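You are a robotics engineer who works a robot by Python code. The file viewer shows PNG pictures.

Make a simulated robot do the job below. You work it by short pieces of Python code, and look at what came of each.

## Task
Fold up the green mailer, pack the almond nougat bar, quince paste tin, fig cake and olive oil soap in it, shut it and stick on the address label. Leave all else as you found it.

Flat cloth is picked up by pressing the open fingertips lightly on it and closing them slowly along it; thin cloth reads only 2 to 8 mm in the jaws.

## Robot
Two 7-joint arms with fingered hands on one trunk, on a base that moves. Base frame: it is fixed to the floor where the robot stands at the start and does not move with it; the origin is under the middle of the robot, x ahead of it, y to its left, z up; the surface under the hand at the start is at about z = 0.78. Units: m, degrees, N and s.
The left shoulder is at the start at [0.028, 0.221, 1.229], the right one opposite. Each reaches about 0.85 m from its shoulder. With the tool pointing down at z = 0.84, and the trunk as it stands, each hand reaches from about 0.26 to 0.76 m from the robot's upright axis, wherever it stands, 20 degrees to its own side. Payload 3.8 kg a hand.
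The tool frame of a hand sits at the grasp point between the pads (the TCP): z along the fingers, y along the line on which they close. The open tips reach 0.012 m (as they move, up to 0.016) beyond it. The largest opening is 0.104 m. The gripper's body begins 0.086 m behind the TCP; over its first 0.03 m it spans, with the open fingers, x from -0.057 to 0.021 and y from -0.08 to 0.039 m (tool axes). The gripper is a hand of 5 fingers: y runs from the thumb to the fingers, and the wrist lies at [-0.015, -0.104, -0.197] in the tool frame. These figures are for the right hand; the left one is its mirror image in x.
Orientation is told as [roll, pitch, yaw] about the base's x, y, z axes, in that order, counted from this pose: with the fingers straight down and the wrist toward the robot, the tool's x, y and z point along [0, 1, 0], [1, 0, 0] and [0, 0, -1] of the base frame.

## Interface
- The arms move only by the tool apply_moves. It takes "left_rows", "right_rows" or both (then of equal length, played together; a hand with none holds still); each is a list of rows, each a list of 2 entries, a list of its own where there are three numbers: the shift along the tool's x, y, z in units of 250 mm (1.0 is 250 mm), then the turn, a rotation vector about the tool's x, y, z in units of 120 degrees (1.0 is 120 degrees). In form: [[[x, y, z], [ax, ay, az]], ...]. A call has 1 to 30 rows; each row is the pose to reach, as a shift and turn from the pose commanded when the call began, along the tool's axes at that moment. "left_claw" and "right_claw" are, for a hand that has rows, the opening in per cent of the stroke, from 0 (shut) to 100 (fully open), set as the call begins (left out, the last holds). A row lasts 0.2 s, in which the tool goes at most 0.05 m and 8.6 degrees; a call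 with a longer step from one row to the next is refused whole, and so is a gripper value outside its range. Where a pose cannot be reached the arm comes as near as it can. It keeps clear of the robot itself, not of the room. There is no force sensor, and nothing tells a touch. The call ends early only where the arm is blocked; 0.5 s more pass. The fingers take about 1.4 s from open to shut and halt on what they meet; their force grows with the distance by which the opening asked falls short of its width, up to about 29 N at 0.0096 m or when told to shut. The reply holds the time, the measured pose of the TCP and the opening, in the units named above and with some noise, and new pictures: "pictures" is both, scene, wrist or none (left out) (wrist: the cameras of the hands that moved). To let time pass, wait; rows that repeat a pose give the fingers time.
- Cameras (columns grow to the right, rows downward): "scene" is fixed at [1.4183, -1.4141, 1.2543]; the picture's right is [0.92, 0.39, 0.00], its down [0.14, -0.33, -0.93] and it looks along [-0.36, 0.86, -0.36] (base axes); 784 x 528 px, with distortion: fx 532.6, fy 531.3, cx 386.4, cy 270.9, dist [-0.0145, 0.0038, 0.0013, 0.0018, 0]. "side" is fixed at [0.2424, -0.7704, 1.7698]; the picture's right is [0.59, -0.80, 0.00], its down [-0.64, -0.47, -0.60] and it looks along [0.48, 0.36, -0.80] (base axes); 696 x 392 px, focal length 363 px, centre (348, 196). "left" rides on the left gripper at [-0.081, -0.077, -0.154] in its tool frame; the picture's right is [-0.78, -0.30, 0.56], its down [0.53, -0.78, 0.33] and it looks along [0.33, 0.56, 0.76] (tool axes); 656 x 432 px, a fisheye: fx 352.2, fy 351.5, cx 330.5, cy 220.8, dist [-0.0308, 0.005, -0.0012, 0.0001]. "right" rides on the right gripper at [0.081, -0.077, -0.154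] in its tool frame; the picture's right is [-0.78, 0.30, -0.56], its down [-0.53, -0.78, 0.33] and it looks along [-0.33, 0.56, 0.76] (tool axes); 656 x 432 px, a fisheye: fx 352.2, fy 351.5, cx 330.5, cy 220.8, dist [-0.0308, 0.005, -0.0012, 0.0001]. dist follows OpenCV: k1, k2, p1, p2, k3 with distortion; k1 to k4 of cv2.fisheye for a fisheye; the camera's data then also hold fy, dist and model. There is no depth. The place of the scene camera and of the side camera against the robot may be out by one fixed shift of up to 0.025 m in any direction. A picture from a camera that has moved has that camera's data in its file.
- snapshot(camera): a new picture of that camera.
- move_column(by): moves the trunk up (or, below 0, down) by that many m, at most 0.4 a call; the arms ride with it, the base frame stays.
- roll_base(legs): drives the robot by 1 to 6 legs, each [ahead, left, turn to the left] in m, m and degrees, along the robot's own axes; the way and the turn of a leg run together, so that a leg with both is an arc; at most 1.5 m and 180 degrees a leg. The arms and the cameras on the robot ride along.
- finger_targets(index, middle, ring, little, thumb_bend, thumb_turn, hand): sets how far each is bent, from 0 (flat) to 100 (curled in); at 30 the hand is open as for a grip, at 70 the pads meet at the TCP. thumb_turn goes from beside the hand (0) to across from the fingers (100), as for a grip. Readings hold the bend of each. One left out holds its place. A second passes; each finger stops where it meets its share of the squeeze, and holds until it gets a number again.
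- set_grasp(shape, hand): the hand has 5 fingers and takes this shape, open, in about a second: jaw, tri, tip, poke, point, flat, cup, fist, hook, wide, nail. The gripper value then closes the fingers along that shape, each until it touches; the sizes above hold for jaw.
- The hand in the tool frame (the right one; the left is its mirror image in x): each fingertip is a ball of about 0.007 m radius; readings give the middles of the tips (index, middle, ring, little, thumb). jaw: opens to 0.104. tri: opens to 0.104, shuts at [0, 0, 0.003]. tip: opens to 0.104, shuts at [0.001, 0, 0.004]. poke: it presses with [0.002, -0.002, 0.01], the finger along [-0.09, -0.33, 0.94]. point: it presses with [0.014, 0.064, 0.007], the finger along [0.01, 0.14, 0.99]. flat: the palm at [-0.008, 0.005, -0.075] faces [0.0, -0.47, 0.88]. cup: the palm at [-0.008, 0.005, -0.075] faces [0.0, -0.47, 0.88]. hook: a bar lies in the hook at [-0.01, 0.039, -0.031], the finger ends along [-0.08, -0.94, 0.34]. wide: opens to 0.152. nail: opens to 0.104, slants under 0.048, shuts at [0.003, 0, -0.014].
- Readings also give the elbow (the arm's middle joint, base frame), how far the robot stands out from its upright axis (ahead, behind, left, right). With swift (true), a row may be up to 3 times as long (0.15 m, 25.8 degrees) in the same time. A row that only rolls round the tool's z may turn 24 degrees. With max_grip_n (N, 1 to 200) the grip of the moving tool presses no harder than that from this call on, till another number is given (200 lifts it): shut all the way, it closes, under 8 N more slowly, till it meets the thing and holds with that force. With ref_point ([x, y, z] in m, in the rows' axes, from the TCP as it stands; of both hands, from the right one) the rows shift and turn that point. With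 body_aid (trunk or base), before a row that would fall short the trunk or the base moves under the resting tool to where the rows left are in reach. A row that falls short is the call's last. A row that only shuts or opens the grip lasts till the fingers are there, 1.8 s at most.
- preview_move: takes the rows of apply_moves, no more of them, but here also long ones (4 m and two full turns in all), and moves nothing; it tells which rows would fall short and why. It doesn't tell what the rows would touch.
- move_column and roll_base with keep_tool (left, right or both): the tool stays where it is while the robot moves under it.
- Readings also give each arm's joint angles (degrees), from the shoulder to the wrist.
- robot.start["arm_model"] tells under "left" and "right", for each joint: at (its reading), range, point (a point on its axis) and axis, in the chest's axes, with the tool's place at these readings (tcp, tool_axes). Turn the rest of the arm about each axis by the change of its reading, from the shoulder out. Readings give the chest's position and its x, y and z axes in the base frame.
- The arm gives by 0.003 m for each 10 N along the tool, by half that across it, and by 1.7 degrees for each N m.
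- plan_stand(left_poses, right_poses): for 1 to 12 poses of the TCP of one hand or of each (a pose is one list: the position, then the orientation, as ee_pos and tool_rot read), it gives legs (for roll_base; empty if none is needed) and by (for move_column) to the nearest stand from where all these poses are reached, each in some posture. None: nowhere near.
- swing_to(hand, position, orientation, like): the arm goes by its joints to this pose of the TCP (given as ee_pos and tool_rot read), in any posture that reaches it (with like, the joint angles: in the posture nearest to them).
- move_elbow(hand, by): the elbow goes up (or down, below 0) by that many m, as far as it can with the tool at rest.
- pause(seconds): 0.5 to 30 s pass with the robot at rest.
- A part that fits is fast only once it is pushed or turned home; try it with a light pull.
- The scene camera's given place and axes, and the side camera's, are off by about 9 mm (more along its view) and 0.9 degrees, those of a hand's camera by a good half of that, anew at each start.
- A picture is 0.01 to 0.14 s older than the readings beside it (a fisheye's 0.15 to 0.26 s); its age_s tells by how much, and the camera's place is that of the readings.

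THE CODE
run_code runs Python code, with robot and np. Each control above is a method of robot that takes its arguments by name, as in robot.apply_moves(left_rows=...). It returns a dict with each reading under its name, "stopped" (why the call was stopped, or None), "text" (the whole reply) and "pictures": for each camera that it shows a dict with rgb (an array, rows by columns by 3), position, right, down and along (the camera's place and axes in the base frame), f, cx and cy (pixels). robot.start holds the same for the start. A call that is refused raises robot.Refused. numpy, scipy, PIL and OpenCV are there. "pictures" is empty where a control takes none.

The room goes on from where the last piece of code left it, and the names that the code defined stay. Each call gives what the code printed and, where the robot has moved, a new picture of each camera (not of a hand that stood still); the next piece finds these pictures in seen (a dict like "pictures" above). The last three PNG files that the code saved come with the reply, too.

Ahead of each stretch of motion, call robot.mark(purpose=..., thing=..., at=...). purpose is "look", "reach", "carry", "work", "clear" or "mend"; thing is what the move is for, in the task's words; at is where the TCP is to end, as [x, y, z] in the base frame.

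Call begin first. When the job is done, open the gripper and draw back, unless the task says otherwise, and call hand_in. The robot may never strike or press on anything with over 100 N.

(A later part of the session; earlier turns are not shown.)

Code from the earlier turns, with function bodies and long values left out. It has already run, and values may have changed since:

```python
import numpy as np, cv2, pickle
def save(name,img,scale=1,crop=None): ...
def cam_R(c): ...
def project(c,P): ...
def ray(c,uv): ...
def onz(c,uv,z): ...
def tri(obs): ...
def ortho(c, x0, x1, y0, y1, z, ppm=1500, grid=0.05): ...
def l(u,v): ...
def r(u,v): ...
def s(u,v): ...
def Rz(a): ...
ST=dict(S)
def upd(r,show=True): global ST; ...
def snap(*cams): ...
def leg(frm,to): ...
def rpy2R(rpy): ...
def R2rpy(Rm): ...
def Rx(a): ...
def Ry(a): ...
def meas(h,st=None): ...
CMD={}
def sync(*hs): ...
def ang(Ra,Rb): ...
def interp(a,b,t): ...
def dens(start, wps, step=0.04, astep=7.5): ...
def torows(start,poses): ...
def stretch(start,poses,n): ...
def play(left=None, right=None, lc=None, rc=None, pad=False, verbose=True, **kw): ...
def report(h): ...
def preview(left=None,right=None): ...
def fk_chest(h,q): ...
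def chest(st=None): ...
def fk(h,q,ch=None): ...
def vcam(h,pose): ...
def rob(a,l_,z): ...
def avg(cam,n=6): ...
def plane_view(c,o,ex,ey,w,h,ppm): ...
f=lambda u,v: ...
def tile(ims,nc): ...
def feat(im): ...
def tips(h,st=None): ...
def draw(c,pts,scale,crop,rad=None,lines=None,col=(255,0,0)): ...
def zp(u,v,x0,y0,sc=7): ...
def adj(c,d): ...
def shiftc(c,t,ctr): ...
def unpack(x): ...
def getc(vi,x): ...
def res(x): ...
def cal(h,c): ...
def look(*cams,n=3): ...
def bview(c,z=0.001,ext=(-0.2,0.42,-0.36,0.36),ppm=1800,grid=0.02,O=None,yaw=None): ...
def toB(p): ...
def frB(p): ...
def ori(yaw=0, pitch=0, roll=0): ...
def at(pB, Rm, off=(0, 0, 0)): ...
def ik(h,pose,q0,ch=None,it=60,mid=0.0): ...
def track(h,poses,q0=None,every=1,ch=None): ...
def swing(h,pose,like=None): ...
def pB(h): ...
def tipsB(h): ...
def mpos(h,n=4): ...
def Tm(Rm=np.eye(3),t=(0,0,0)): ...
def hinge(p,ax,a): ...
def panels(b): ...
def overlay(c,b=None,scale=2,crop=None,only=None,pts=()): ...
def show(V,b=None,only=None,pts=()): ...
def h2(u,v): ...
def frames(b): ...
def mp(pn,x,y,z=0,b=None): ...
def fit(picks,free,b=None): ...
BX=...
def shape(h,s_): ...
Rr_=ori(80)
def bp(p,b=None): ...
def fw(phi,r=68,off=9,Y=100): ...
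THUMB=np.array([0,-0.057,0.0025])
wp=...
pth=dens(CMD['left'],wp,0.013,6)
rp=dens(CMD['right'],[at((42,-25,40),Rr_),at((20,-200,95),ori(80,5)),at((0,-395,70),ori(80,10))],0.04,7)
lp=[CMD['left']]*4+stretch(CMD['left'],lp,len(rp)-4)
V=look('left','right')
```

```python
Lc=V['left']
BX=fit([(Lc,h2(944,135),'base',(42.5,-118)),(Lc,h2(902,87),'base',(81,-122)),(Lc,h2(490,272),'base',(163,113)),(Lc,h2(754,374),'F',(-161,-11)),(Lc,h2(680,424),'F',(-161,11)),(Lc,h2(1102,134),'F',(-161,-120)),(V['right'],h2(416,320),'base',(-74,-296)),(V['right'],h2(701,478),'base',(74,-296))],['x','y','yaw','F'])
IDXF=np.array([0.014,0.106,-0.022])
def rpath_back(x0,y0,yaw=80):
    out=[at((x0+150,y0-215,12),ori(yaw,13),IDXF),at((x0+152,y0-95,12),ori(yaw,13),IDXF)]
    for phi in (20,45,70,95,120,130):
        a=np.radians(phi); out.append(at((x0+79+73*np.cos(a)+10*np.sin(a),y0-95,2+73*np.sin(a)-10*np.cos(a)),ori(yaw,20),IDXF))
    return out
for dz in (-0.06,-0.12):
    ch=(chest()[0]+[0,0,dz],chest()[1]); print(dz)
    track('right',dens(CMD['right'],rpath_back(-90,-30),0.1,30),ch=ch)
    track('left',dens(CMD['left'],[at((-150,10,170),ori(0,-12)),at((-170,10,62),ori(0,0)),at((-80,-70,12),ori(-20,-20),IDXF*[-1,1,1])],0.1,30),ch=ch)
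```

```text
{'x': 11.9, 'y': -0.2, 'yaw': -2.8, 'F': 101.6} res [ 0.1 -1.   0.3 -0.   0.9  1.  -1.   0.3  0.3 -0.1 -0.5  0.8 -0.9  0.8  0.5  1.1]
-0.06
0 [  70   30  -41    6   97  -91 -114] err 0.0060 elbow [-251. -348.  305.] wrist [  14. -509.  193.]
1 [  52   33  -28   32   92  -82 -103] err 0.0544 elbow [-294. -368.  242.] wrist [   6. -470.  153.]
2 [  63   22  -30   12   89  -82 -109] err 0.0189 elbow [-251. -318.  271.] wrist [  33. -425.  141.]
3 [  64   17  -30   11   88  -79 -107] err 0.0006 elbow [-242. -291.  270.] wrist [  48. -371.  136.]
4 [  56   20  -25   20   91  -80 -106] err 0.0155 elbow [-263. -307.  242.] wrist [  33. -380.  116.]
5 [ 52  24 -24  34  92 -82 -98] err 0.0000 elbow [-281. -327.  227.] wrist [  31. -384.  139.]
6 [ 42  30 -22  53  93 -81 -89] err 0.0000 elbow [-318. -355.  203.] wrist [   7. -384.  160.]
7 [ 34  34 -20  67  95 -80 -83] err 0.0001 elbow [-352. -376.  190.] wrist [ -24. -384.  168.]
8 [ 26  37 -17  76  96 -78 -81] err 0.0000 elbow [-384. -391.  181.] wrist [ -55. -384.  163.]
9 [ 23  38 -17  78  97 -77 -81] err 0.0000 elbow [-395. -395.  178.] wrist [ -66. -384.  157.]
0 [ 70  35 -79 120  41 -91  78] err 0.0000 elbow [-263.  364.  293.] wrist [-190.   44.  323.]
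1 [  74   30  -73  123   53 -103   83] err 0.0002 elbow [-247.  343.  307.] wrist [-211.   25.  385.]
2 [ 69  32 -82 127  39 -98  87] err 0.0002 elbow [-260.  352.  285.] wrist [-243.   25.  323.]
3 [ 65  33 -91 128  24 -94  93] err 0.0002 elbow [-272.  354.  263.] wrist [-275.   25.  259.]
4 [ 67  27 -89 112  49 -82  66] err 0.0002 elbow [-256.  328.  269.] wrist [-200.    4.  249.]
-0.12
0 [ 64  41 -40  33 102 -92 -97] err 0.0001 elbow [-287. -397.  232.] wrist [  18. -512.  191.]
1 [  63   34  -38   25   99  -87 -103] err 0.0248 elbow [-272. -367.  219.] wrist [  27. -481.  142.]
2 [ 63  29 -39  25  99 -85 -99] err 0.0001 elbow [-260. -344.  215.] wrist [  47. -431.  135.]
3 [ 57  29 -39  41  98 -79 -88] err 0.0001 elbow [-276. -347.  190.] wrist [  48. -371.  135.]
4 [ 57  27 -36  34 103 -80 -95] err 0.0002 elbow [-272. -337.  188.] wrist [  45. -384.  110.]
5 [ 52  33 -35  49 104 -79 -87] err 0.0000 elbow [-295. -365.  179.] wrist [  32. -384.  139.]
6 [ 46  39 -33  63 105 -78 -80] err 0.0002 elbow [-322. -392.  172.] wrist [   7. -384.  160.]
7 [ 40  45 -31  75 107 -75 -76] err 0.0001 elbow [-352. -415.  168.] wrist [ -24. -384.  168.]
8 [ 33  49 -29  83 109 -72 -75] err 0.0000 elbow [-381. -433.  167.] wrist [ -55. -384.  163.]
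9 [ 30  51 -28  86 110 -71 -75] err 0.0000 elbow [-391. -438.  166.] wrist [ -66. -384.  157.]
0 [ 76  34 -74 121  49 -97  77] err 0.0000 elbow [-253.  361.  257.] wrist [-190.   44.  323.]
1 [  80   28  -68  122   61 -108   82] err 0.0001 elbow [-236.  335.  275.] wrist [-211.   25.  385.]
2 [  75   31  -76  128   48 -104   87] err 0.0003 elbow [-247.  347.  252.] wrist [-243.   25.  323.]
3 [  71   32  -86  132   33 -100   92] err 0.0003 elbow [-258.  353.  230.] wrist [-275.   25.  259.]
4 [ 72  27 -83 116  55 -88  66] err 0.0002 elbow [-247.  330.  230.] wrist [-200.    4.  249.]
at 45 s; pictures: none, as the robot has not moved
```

```python
robot.mark(purpose='reach',thing='green mailer back wall',at=CMD['right'][0].tolist())
r_=upd(robot.move_column(by=-0.12,keep_tool='both')); print(r_['text'])
report('left'); report('right')
shape('right','flat')
g=mp('F',-140,42,-1); print(g)
gp=at(g,ori(BX['yaw'],-10))
robot.mark(purpose='reach',thing='green mailer front wall',at=gp[0].tolist())
play(left=dens(CMD['left'],[gp],0.005,3.5)+[gp]*3,lc=0,max_grip_n=14)
print(ST['left_bend'],ST['left_fingertips'])
```

```text
time_s: 47.4
left_ee_pos: [0.7986, -0.0614, 0.84]
left_tool_rot: [0.0, 0.0, -101.0]
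left_grip_width: 0.1038
left_shape: jaw
left_bend: [30.0, 30.0, 30.0, 30.0, 33.0, 97.0]
left_fingertips: [[-0.0055, 0.0574, 0.0028], [0.0114, 0.0584, 0.0037], [0.0275, 0.0602, 0.0004], [0.0431, 0.0574, -0.019], [0.0007, -0.0596, 0.0022]]
left_joint angles: [75.7, 39.4, -76.9, 124.9, 35.5, -89.9, 76.4]
left_elbow: [1.159, 0.0677, 1.0002]
right_ee_pos: [0.3552, -0.0637, 0.8491]
right_tool_rot: [-0.1, -10.0, -18.0]
right_grip_width: 0.1512
right_shape: wide
right_bend: [14.0, 16.0, 13.0, 0.0, 0.0, 100.0]
right_fingertips: [[0.0065, 0.0832, -0.0142], [-0.0105, 0.0835, -0.0127], [-0.0285, 0.0844, -0.0174], [-0.0462, 0.0783, -0.0376], [0.001, -0.0839, -0.0151]]
right_joint angles: [58.3, 60.3, -34.8, 64.2, 112.2, -91.2, -84.3]
right_elbow: [0.3314, 0.2754, 1.0079]
trunk travel left (down, up): [-0.182, 0.274]
robot x, y, heading: [0.8207, 0.408, -97.8]
stands out: [0.597, 0.359, 0.442, 0.589]
chest position: [0.815, 0.3823, 1.108]
chest axes: [[-0.1354, -0.9713, -0.1954], [0.9904, -0.1381, 0.0001], [-0.0271, -0.1935, 0.9807]]
left t=47.4 pos [ 0.7986 -0.0614  0.84  ] err mm [ 0.2 -1.9 -1. ] ang 0.0 w 0.1038 q [75.7, 39.4, -76.9, 124.9, 35.5, -89.9, 76.4]
right t=47.4 pos [ 0.3552 -0.0637  0.8491] err mm [ 0.4 -1.7  0.1] ang 0.1 w 0.1512 q [58.3, 60.3, -34.8, 64.2, 112.2, -91.2, -84.3]
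flat [0.0, 0.0, 3.0, 0.0, 34.0, 9.0] [[0.0118, 0.0957, -0.0234], [-0.0104, 0.1065, -0.0188], [-0.0316, 0.0959, -0.0212], [-0.0535, 0.0749, -0.0351], [0.0509, 0.0516, -0.0477]]
[-53.6813  45.0577  61.9552]
EXTRA {"left joints allow a turn about the tool's z of": [220.0, -120.0]}
left t=50.0 pos [ 0.7964 -0.0698  0.8391] err mm [-1.7 -0.  -1.9] ang 0.2 w 0.0555 q [77.0, 36.2, -73.4, 116.1, 47.2, -91.0, 70.3]
[50.0, 49.0, 49.0, 51.0, 48.0, 100.0] [[-0.0056, 0.0335, 0.004], [0.0104, 0.0353, 0.0033], [0.0268, 0.0351, 0.0001], [0.0418, 0.0339, -0.0116], [0.0005, -0.0348, 0.0039]]
at 50 s; pictures: scene, right, left, side
```

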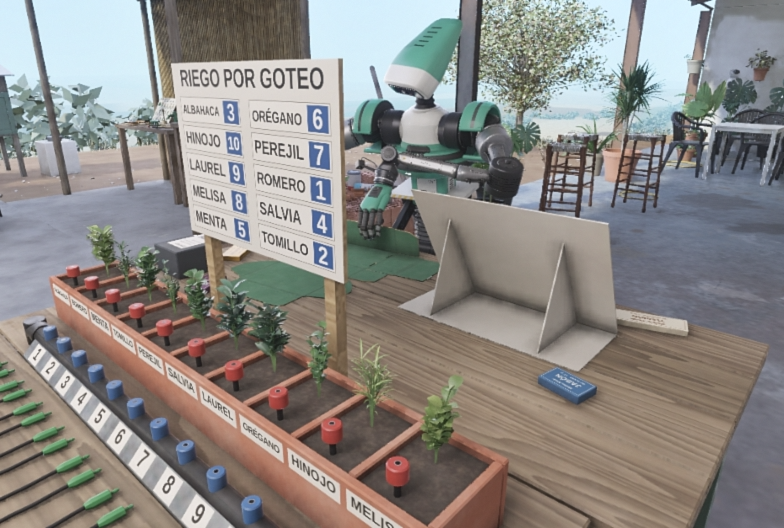

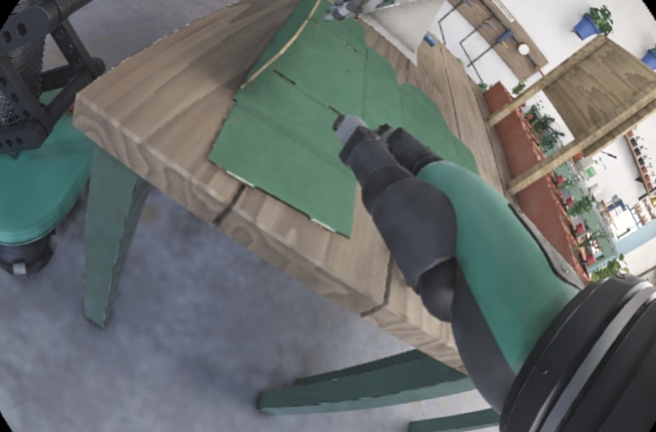

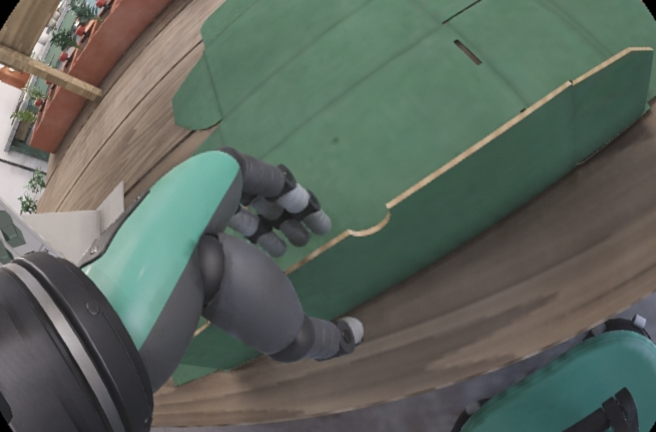

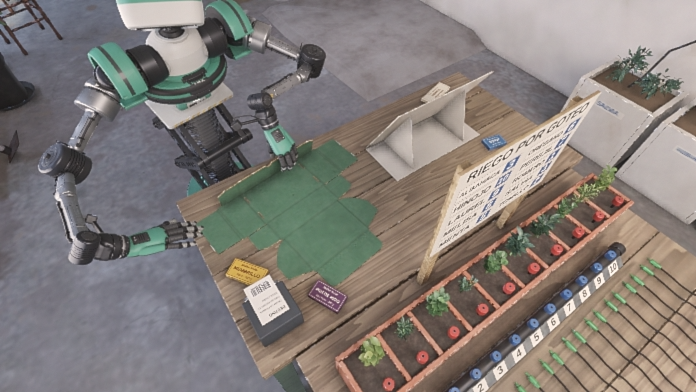

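```python
def fingers(h,**k):
    r=upd(robot.finger_targets(hand=h,**k)); print(ST[h+'_bend'],ST[h+'_fingertips']); return r
fingers('right',thumb_bend=100,thumb_turn=10)
V=look('left','right',n=2)
print(ST['left_grip_width'],ST['left_bend'],ST['left_fingertips'],ST['right_bend'],ST['right_fingertips'])
show(V)
```

```text
[0.0, 0.0, 1.0, 4.0, 99.0, 4.0] [[0.0123, 0.0965, -0.0244], [-0.0104, 0.1065, -0.0188], [-0.0332, 0.0973, -0.0237], [-0.0546, 0.0718, -0.032], [0.0408, 0.0419, -0.0496]]
0.0 [70.0, 71.0, 71.0, 72.0, 68.0, 100.0] [[-0.0085, 0.0021, 0.0035], [0.0111, 0.0026, 0.0032], [0.028, 0.002, -0.0006], [0.0426, 0.0018, -0.0118], [-0.0009, -0.009, 0.0034]] [0.0, 0.0, 1.0, 4.0, 99.0, 4.0] [[0.0123, 0.0965, -0.0244], [-0.0104, 0.1065, -0.0188], [-0.0332, 0.0973, -0.0237], [-0.0546, 0.0718, -0.032], [0.0408, 0.0419, -0.0496]]
at 53 s; pictures: scene, right, left, side, a.png, b.png
```

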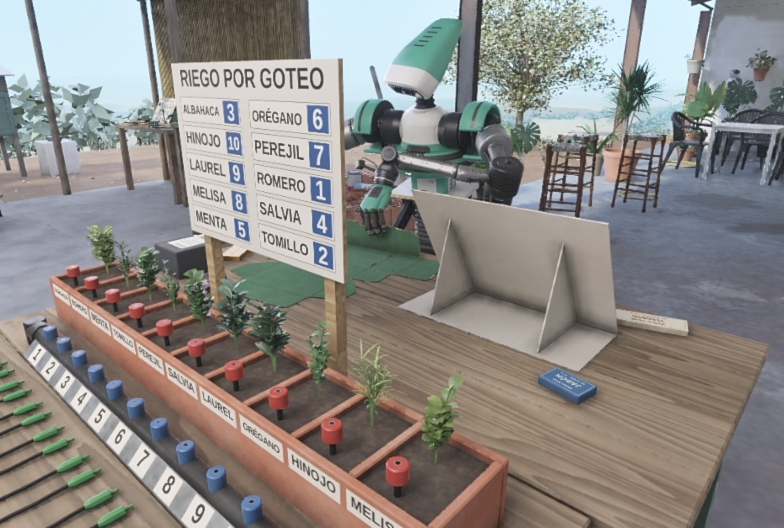

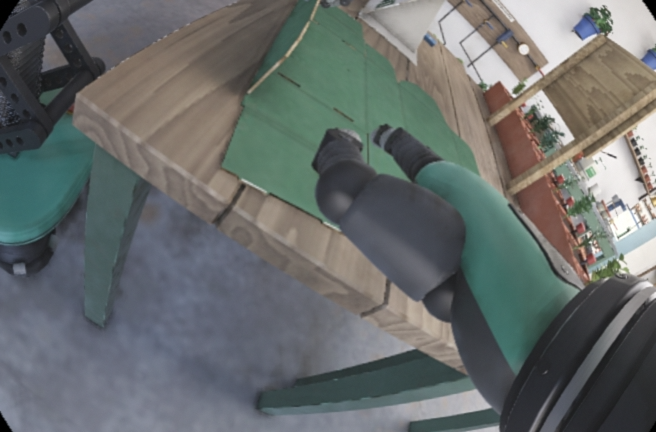

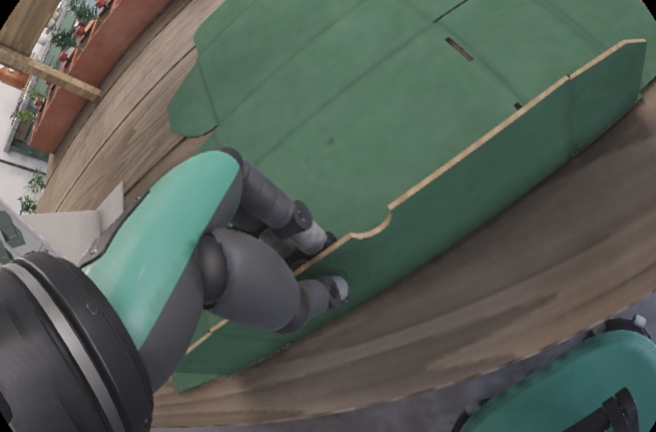

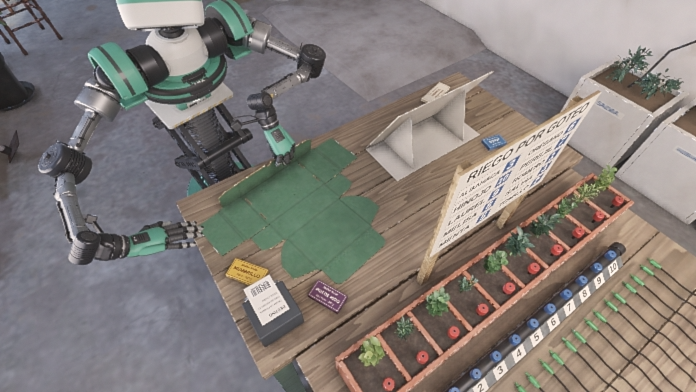

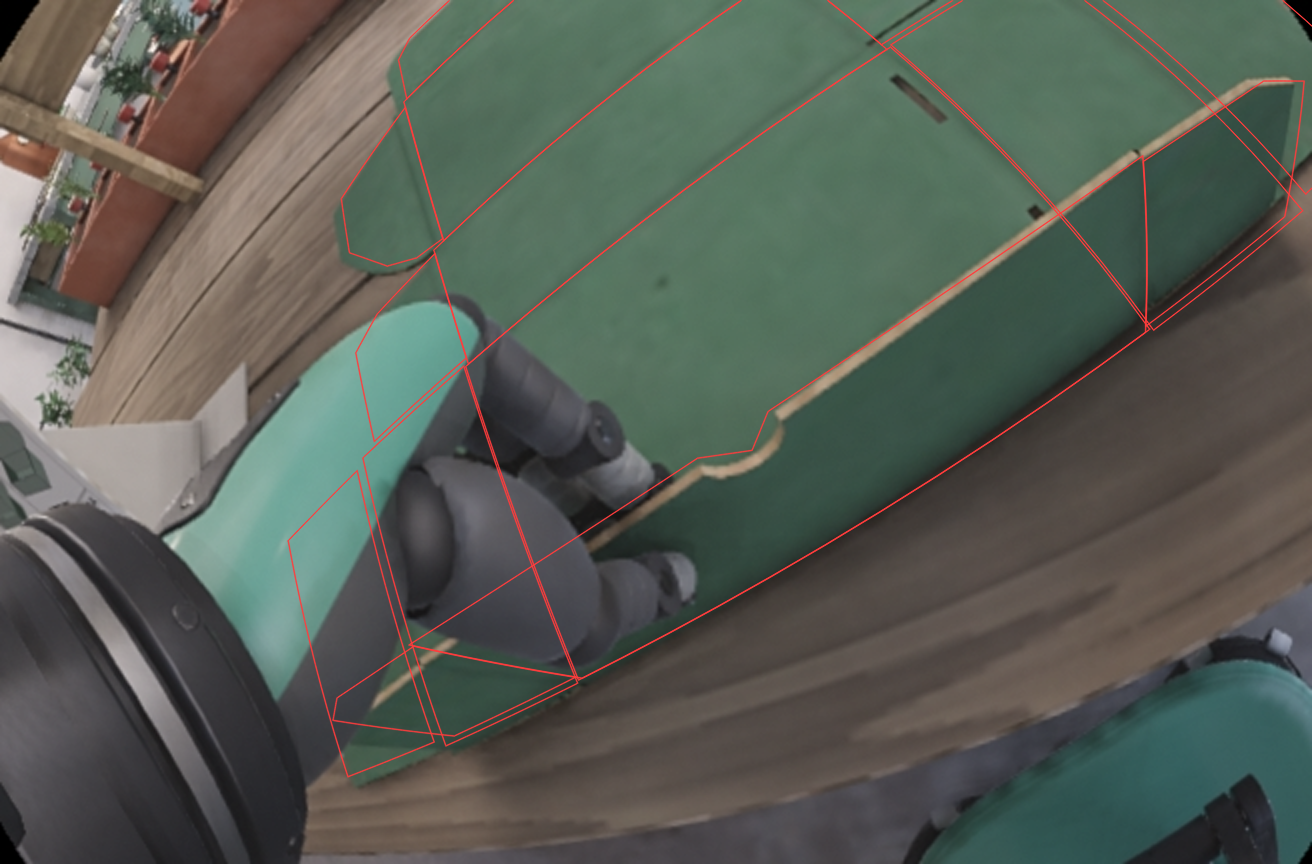

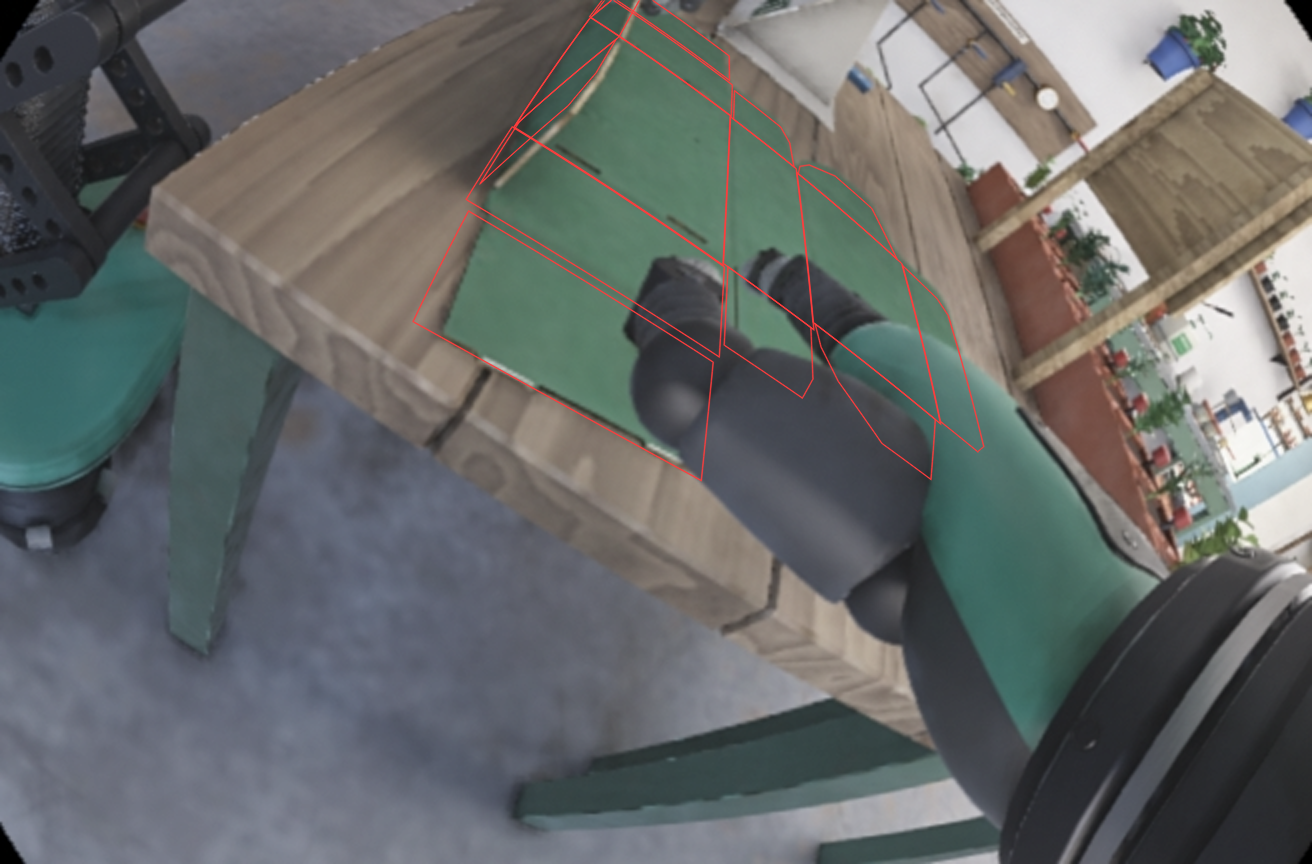

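```python
fingers('right',thumb_bend=100,thumb_turn=100)
p0=toB(CMD['left'][0])*1000
wp=[at(p0+[-5,0,25],ori(-2.5,-12)),at(p0+[-40,-10,85],ori(-2,-16)),at(p0+[-75,-22,135],ori(-1,-20))]
lp=dens(CMD['left'],wp,0.018,5)
print(preview(lp))
robot.mark(purpose='work',thing='green mailer',at=lp[-1][0].tolist())
play(left=lp)
V=look('left','right','side',n=2)
b=dict(BX,x=-75,y=-22,pitch=16,z=110)
show(V,b)
```

```text
[0.0, 0.0, 1.0, 4.0, 97.0, 7.0] [[0.0123, 0.0965, -0.0244], [-0.0104, 0.1065, -0.0188], [-0.0332, 0.0973, -0.0237], [-0.0539, 0.0729, -0.032], [0.0377, 0.0405, -0.0477]]
every row is in reach
left fingertips at the last pose, as now bent (base frame): [[0.779, 0.007, 0.97], [0.798, 0.004, 0.971], [0.814, 0.001, 0.974], [0.829, -0.005, 0.985], [0.788, 0.018, 0.975]]
EXTRA {"left joints allow a turn about the tool's z of": [180.0, -130.0]}
left t=56.5 pos [0.7851 0.0053 0.975 ] err mm [-1.6 -2.3 -1. ] ang 0.2 w 0.0 q [101.3, 32.2, -73.4, 118.5, 80.7, -102.9, 82.3]
at 56 s; pictures: scene, left, side, a.png, b.png, c.png
```

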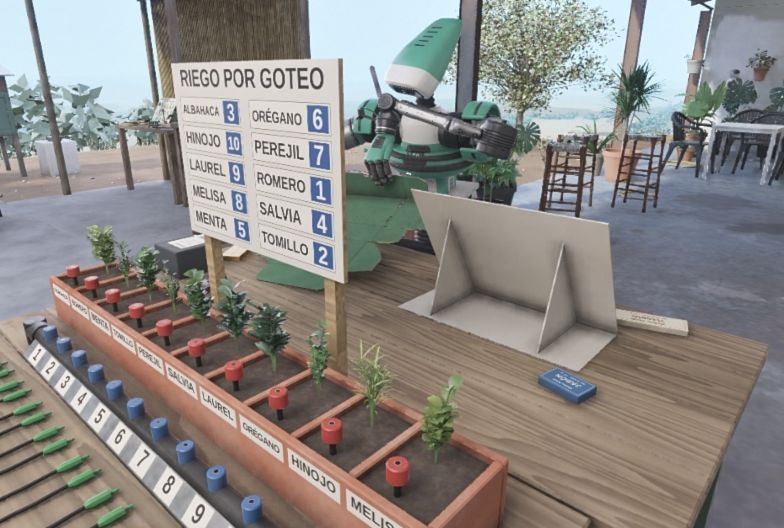

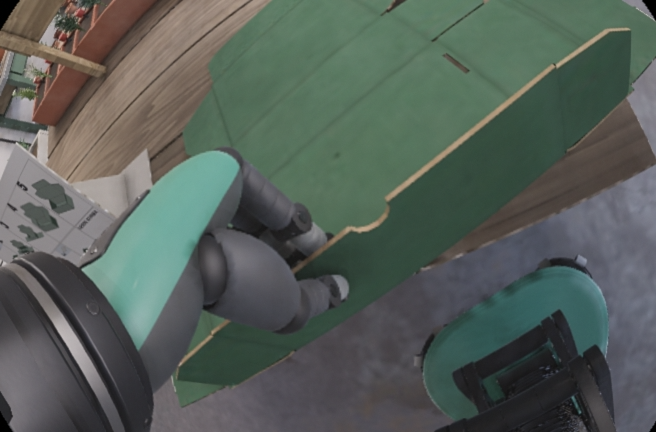

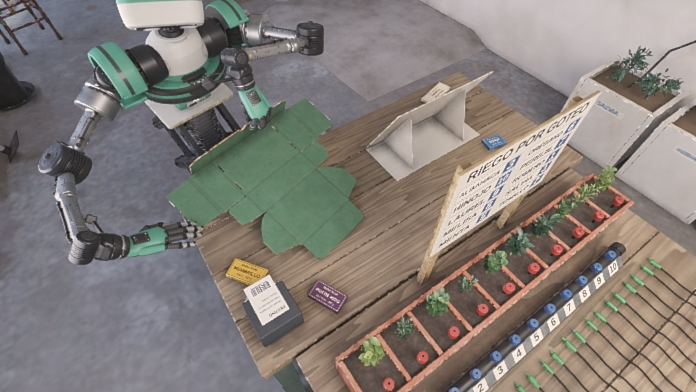

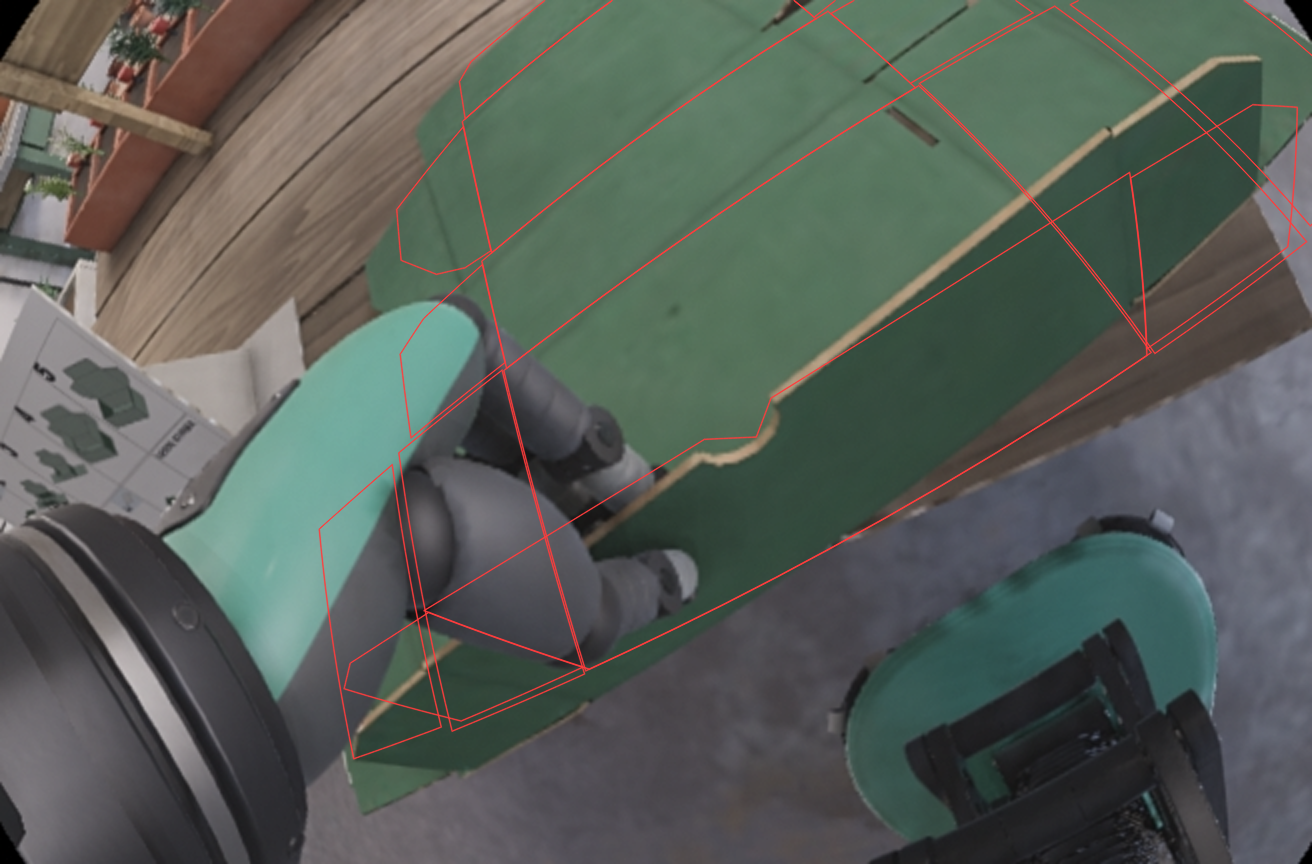

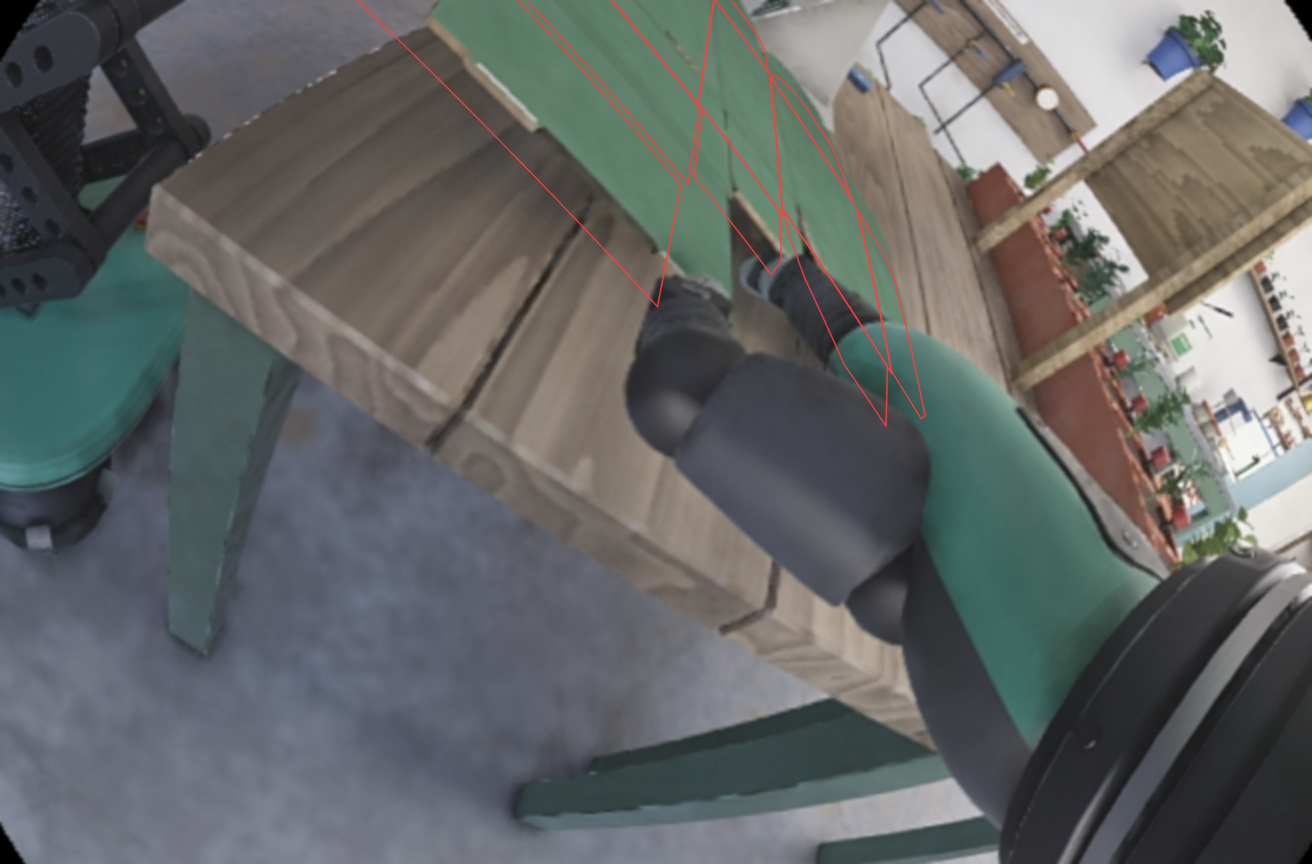

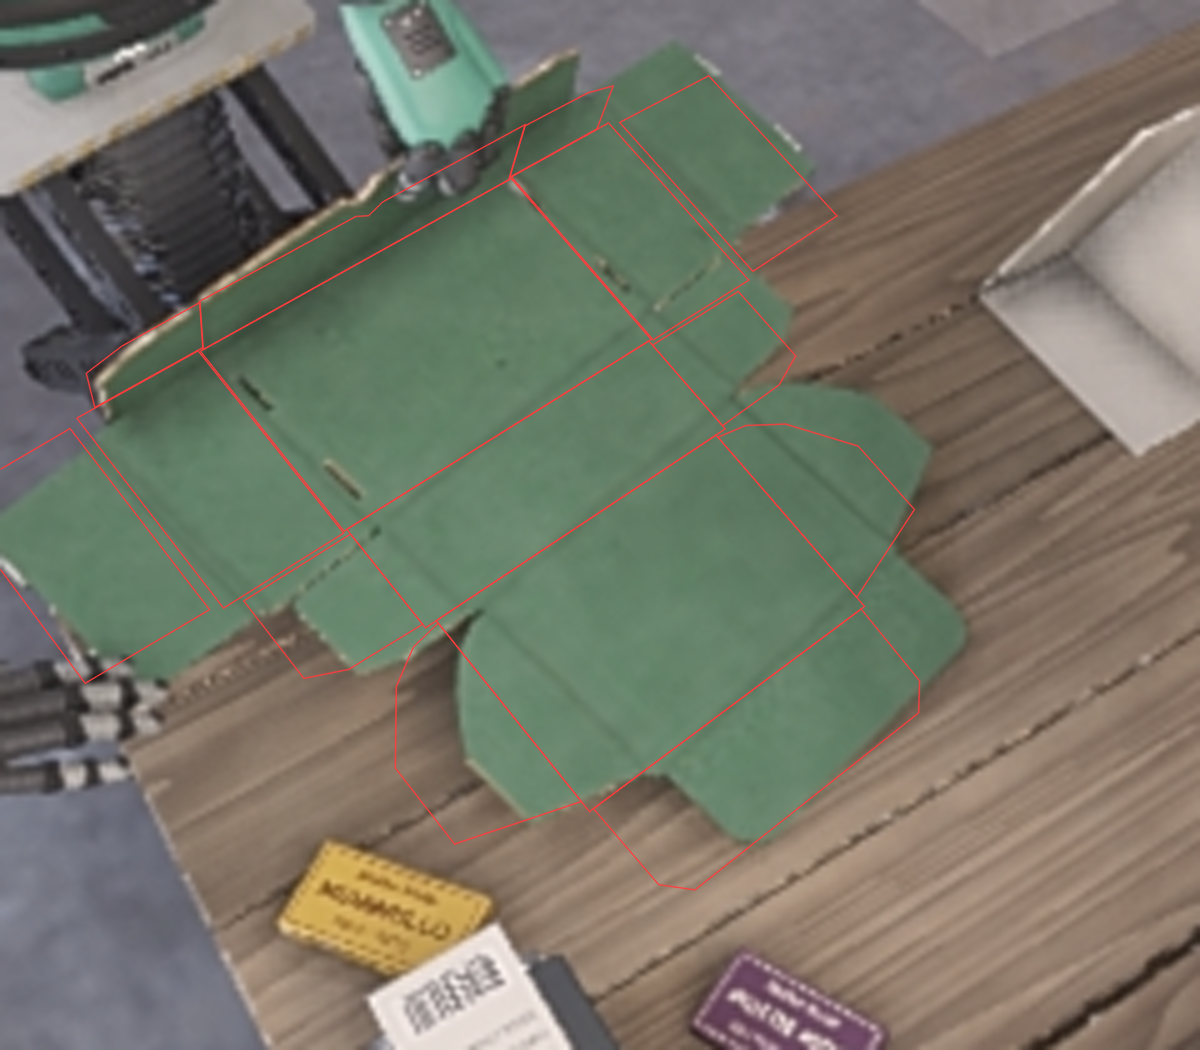

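```python
def s5(u,v): return (170+(u+.5)/5-.5,90+(v+.5)/5-.5)
Lc,Rc,Sc=V['left'],V['right'],V['side']
b=fit([(Lc,h2(913,127),'base',(42.5,-118)),(Lc,h2(865,81),'base',(81,-122)),(Lc,h2(764,29),'lid',(163,-113)),(Lc,h2(674,310),'base',(43,12.5)),(Lc,h2(777,400),'F',(-161,-11)),(Lc,h2(698,458),'F',(-161,11)),(Lc,h2(1108,130),'F',(-161,-120)),(Lc,h2(364,812),'iL',(-74,296)),
 (Rc,h2(432,14),'iR',(-74,-296)),(Rc,h2(734,190),'eBR',(83,-196)),
 (Sc,s5(255,394),'base',(-42.5,-118)),(Sc,s5(342,480),'base',(42.5,-118)),(Sc,s5(613,274),'base',(42.5,118)),(Sc,s5(484,610),'lid',(163,-113)),(Sc,s5(738,398),'lid',(163,113)),(Sc,s5(664,776),'lid',(317,-110)),(Sc,s5(900,552),'lid',(317,110)),(Sc,s5(675,40),'iL',(-74,296)),(Sc,s5(748,840),'tuck',(389,-102)),(Sc,s5(965,636),'tuck',(389,102)),(Sc,s5(528,822),'dR',(284,-186))],
 ['x','y','z','yaw','pitch','roll','F','Bk','lid','sL','sR'],b)
BL=b
for n_,xy in(('Bk',(150,-95)),('Bk',(162,-120)),('eBR',(83,-196)),('eBR',(146,-196)),('iR',(74,-296)),('iR',(-74,-296)),('dR',(225,-186)),('tuck',(394,-92)),('tuck',(394,92))): print(n_,xy,mp(n_,*xy,b=b).round())
print(tipsB('right'))
show({'side':Sc,'right':Rc},b)
```

```text
{'x': -72.3, 'y': -14.8, 'z': 115.8, 'yaw': 4.5, 'pitch': 17.9, 'roll': 1.8, 'F': 94.3, 'Bk': 1.1, 'lid': 0.9, 'sL': -1.2, 'sR': 0.7} res [-0.8 -2.   0.3 -0.3 -1.2  0.3  1.3 -0.2 -2.5  0.1  0.5 -0.5  0.5  0.4 -0.   2.1 -0.4 -0.5 -0.7 -0.3 -0.1  0.6  0.8  1.4  0.3  0.8  0.2  0.3 -0.7  0.1  0.
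  0.2 -0.5  0.1  0.1  0.4  1.9  1.8  1.  -0.5  1.4  0.7]
Bk (150, -95) [ 77. -98.  68.]
Bk (162, -120) [  90. -122.   64.]
eBR (83, -196) [  20. -204.   85.]
eBR (146, -196) [  80. -199.   66.]
iR (74, -296) [  19. -304.   86.]
iR (-74, -296) [-121. -315.  132.]
dR (225, -186) [ 155. -184.   45.]
tuck (394, -92) [311. -77.   1.]
tuck (394, 92) [298. 106.   7.]
[[   4.8 -304.4  110.1]
 [  29.  -297.7  106.3]
 [  49.7 -311.5  109.5]
 [  65.9 -339.   115.1]
 [ -31.6 -357.4  122.3]]
at 56 s; pictures: a.png, b.png
```

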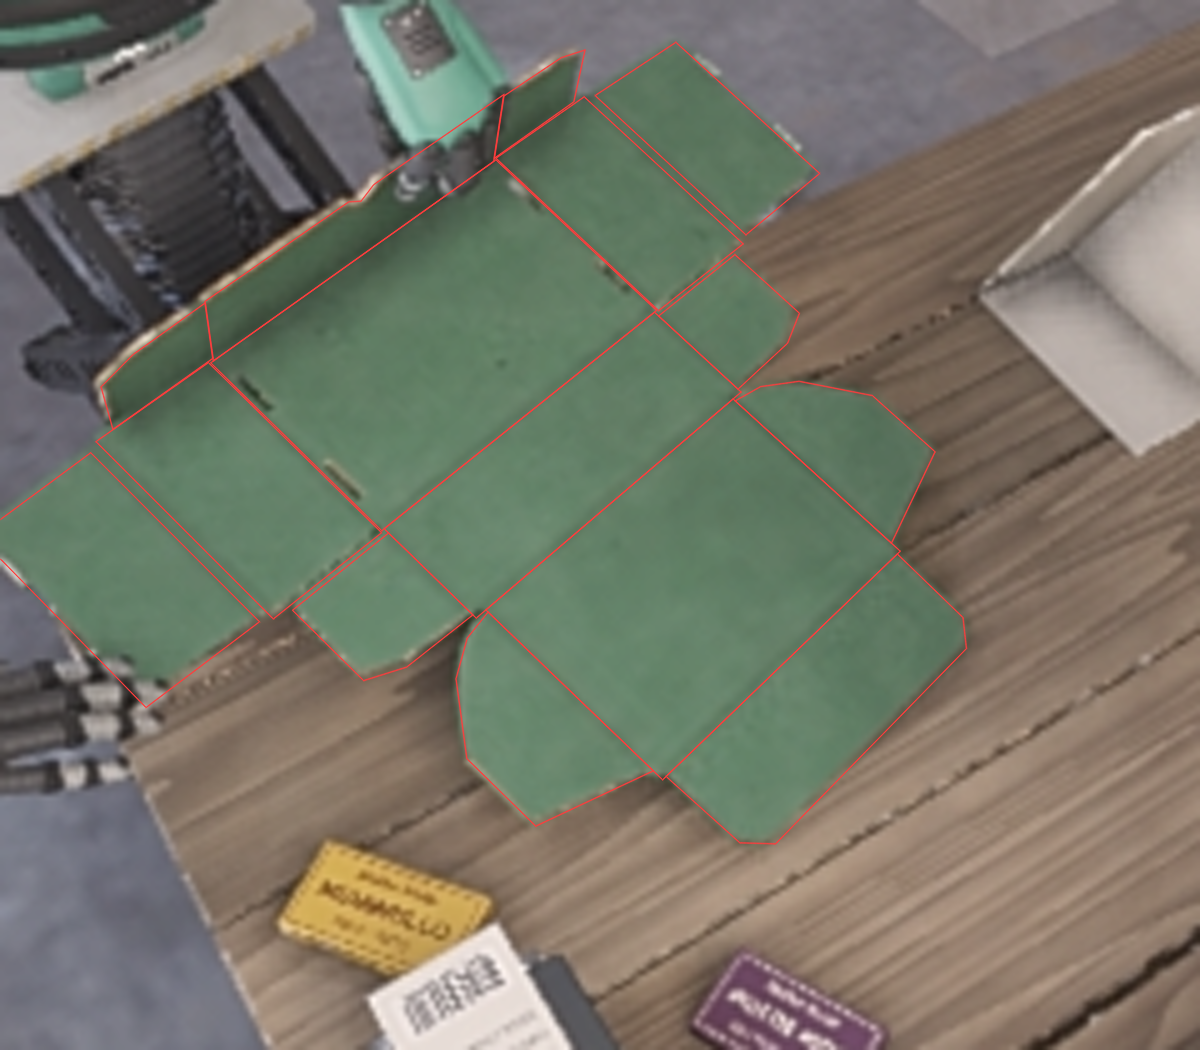

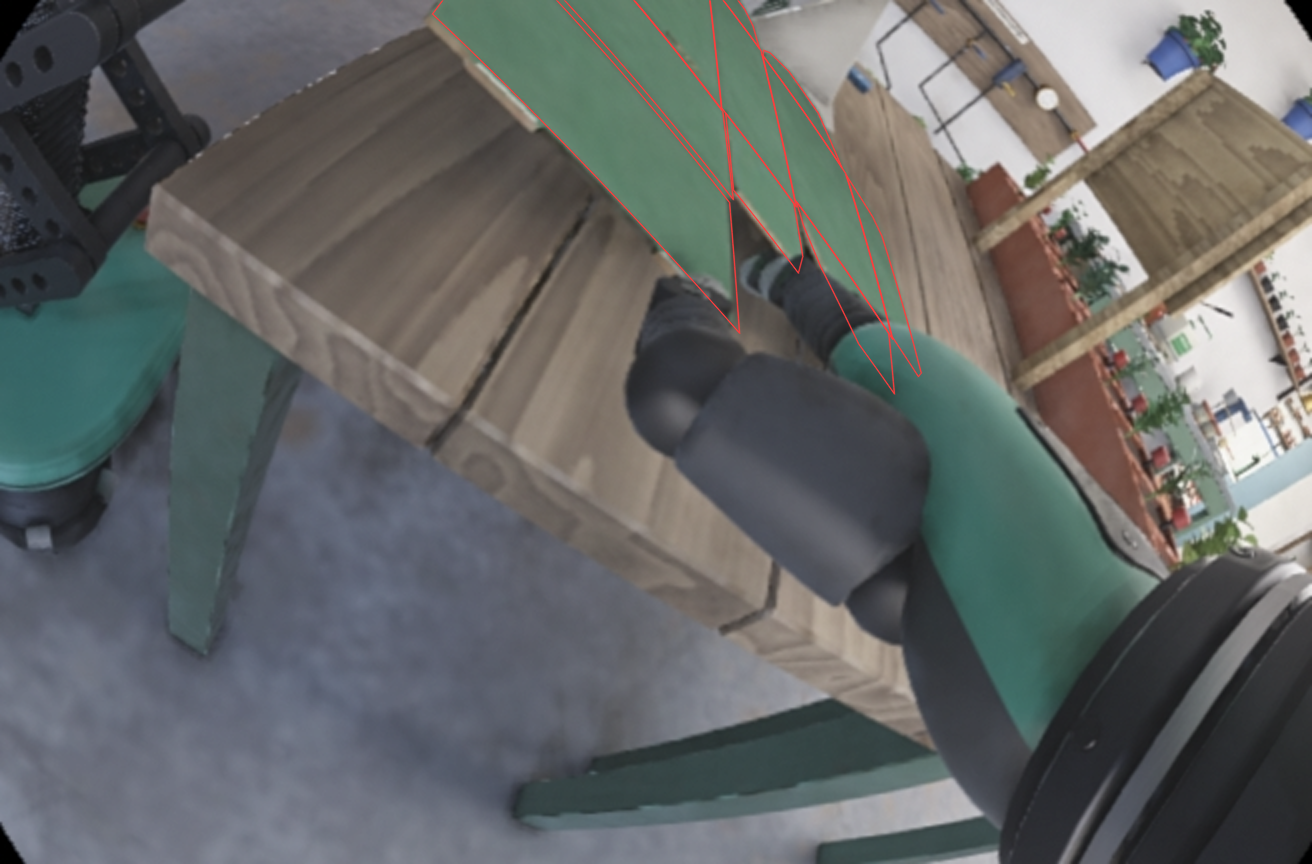

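```python
robot.mark(purpose='reach',thing='green mailer back wall',at=at((80,-98,35),ori(85,5),IDXF)[0].tolist())
fingers('right',thumb_bend=45,thumb_turn=100)
fingers('right',thumb_bend=100)
V=look('right','side',n=2)
save('a.png',V['side']['rgb'],8,(100,200,230,290))
```

```text
[0.0, 0.0, 1.0, 2.0, 44.0, 33.0] [[0.0123, 0.0965, -0.0244], [-0.0104, 0.1065, -0.0188], [-0.0332, 0.0973, -0.0237], [-0.054, 0.0739, -0.0337], [0.0794, -0.032, -0.028]]
[0.0, 0.0, 1.0, 2.0, 100.0, 27.0] [[0.0123, 0.0965, -0.0244], [-0.0104, 0.1065, -0.0188], [-0.0332, 0.0973, -0.0237], [-0.054, 0.0739, -0.0337], [0.0325, 0.0377, -0.0411]]
at 59 s; pictures: scene, side, a.png
```

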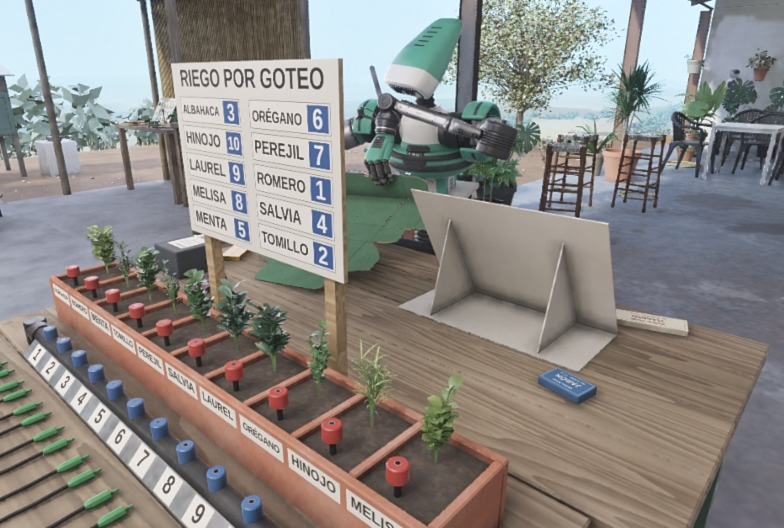

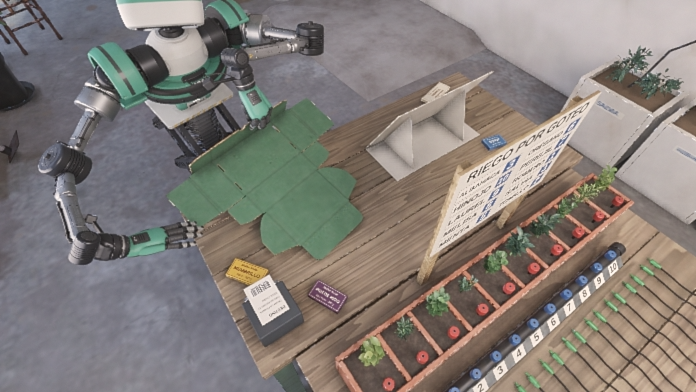

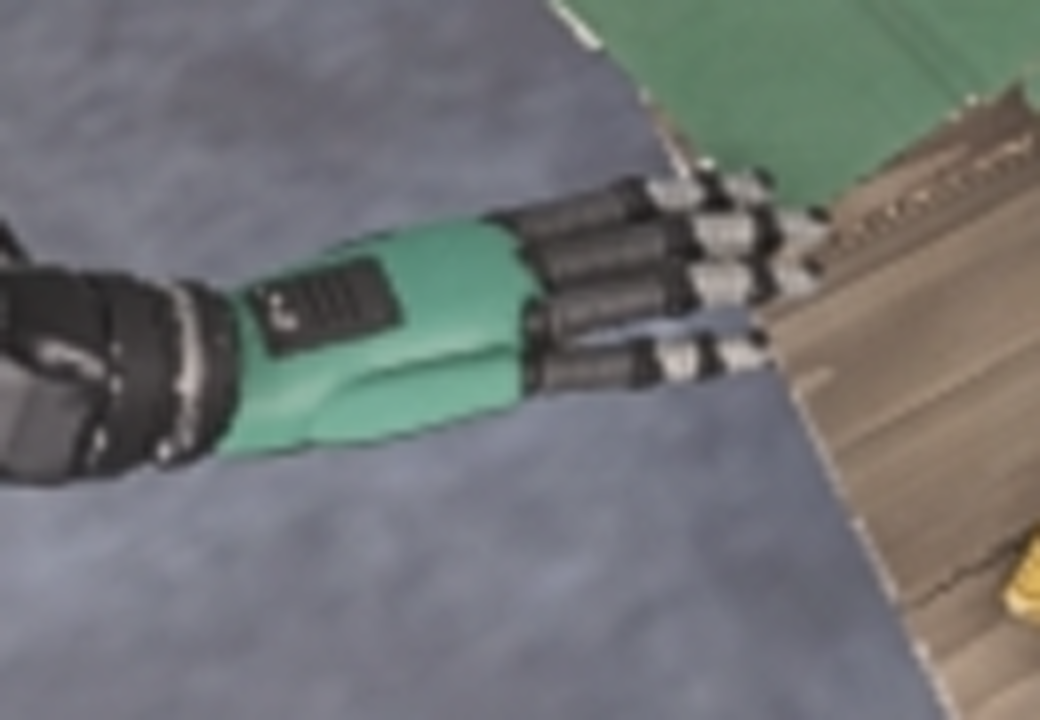

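```python
IDXF=np.array([0.012,0.0965,-0.0244])
rp=dens(CMD['right'],[at((72,-300,98),ori(85,8),IDXF)],0.03,6)
print(preview(right=rp))
play(right=rp)
print(ST['right_bend'],ST['right_fingertips'])
shape('right','wide')
fingers('right',index=0,middle=0,ring=0,little=0,thumb_bend=100,thumb_turn=100)
V=look('right',n=2)
```

```text
right hand would fall short: row 3 (row 3: the arm is stretched; short by 0.005 m and 0.0 degrees; the last pose is in reach with the trunk moved by -0.15 m; with body_aid the robot looks for a place from which the rows are in reach)
right fingertips at the last pose, as now bent (base frame): [[0.437, -0.147, 0.877], [0.443, -0.172, 0.873], [0.428, -0.191, 0.877], [0.4, -0.206, 0.883], [0.384, -0.113, 0.885]]
EXTRA {'right hand out of reach, approached as far as the arm can': 'row 3 (row 3: the arm is stretched; short by 0.007 m and 0.0 degrees)', "right joints allow a turn about the tool's z of": [0.0, 0.0]}
right t=60.3 pos [ 0.3461 -0.1327  0.8393] err mm [-0.3  4.8 -0.1] ang 0.8 w 0.0507 q [87.1, 34.3, -44.8, 12.7, 94.7, -100.9, -106.4]
[0.0, 0.0, 1.0, 2.0, 97.0, 5.0] [[0.0123, 0.0965, -0.0244], [-0.0104, 0.1065, -0.0188], [-0.0332, 0.0973, -0.0237], [-0.054, 0.0739, -0.0337], [0.0379, 0.0416, -0.0481]]
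wide [14.0, 16.0, 11.0, 0.0, 14.0, 82.0] [[0.0058, 0.0825, -0.0137], [-0.0113, 0.0839, -0.0129], [-0.0277, 0.0857, -0.017], [-0.0466, 0.0775, -0.0365], [0.0068, -0.0762, -0.0082]]
[0.0, 8.0, 2.0, 0.0, 33.0, 100.0] [[0.0128, 0.0963, -0.0248], [-0.0108, 0.0953, -0.0113], [-0.0327, 0.0962, -0.0223], [-0.0536, 0.0753, -0.0367], [0.0039, 0.0163, -0.0032]]
at 63 s; pictures: scene, right, side
```

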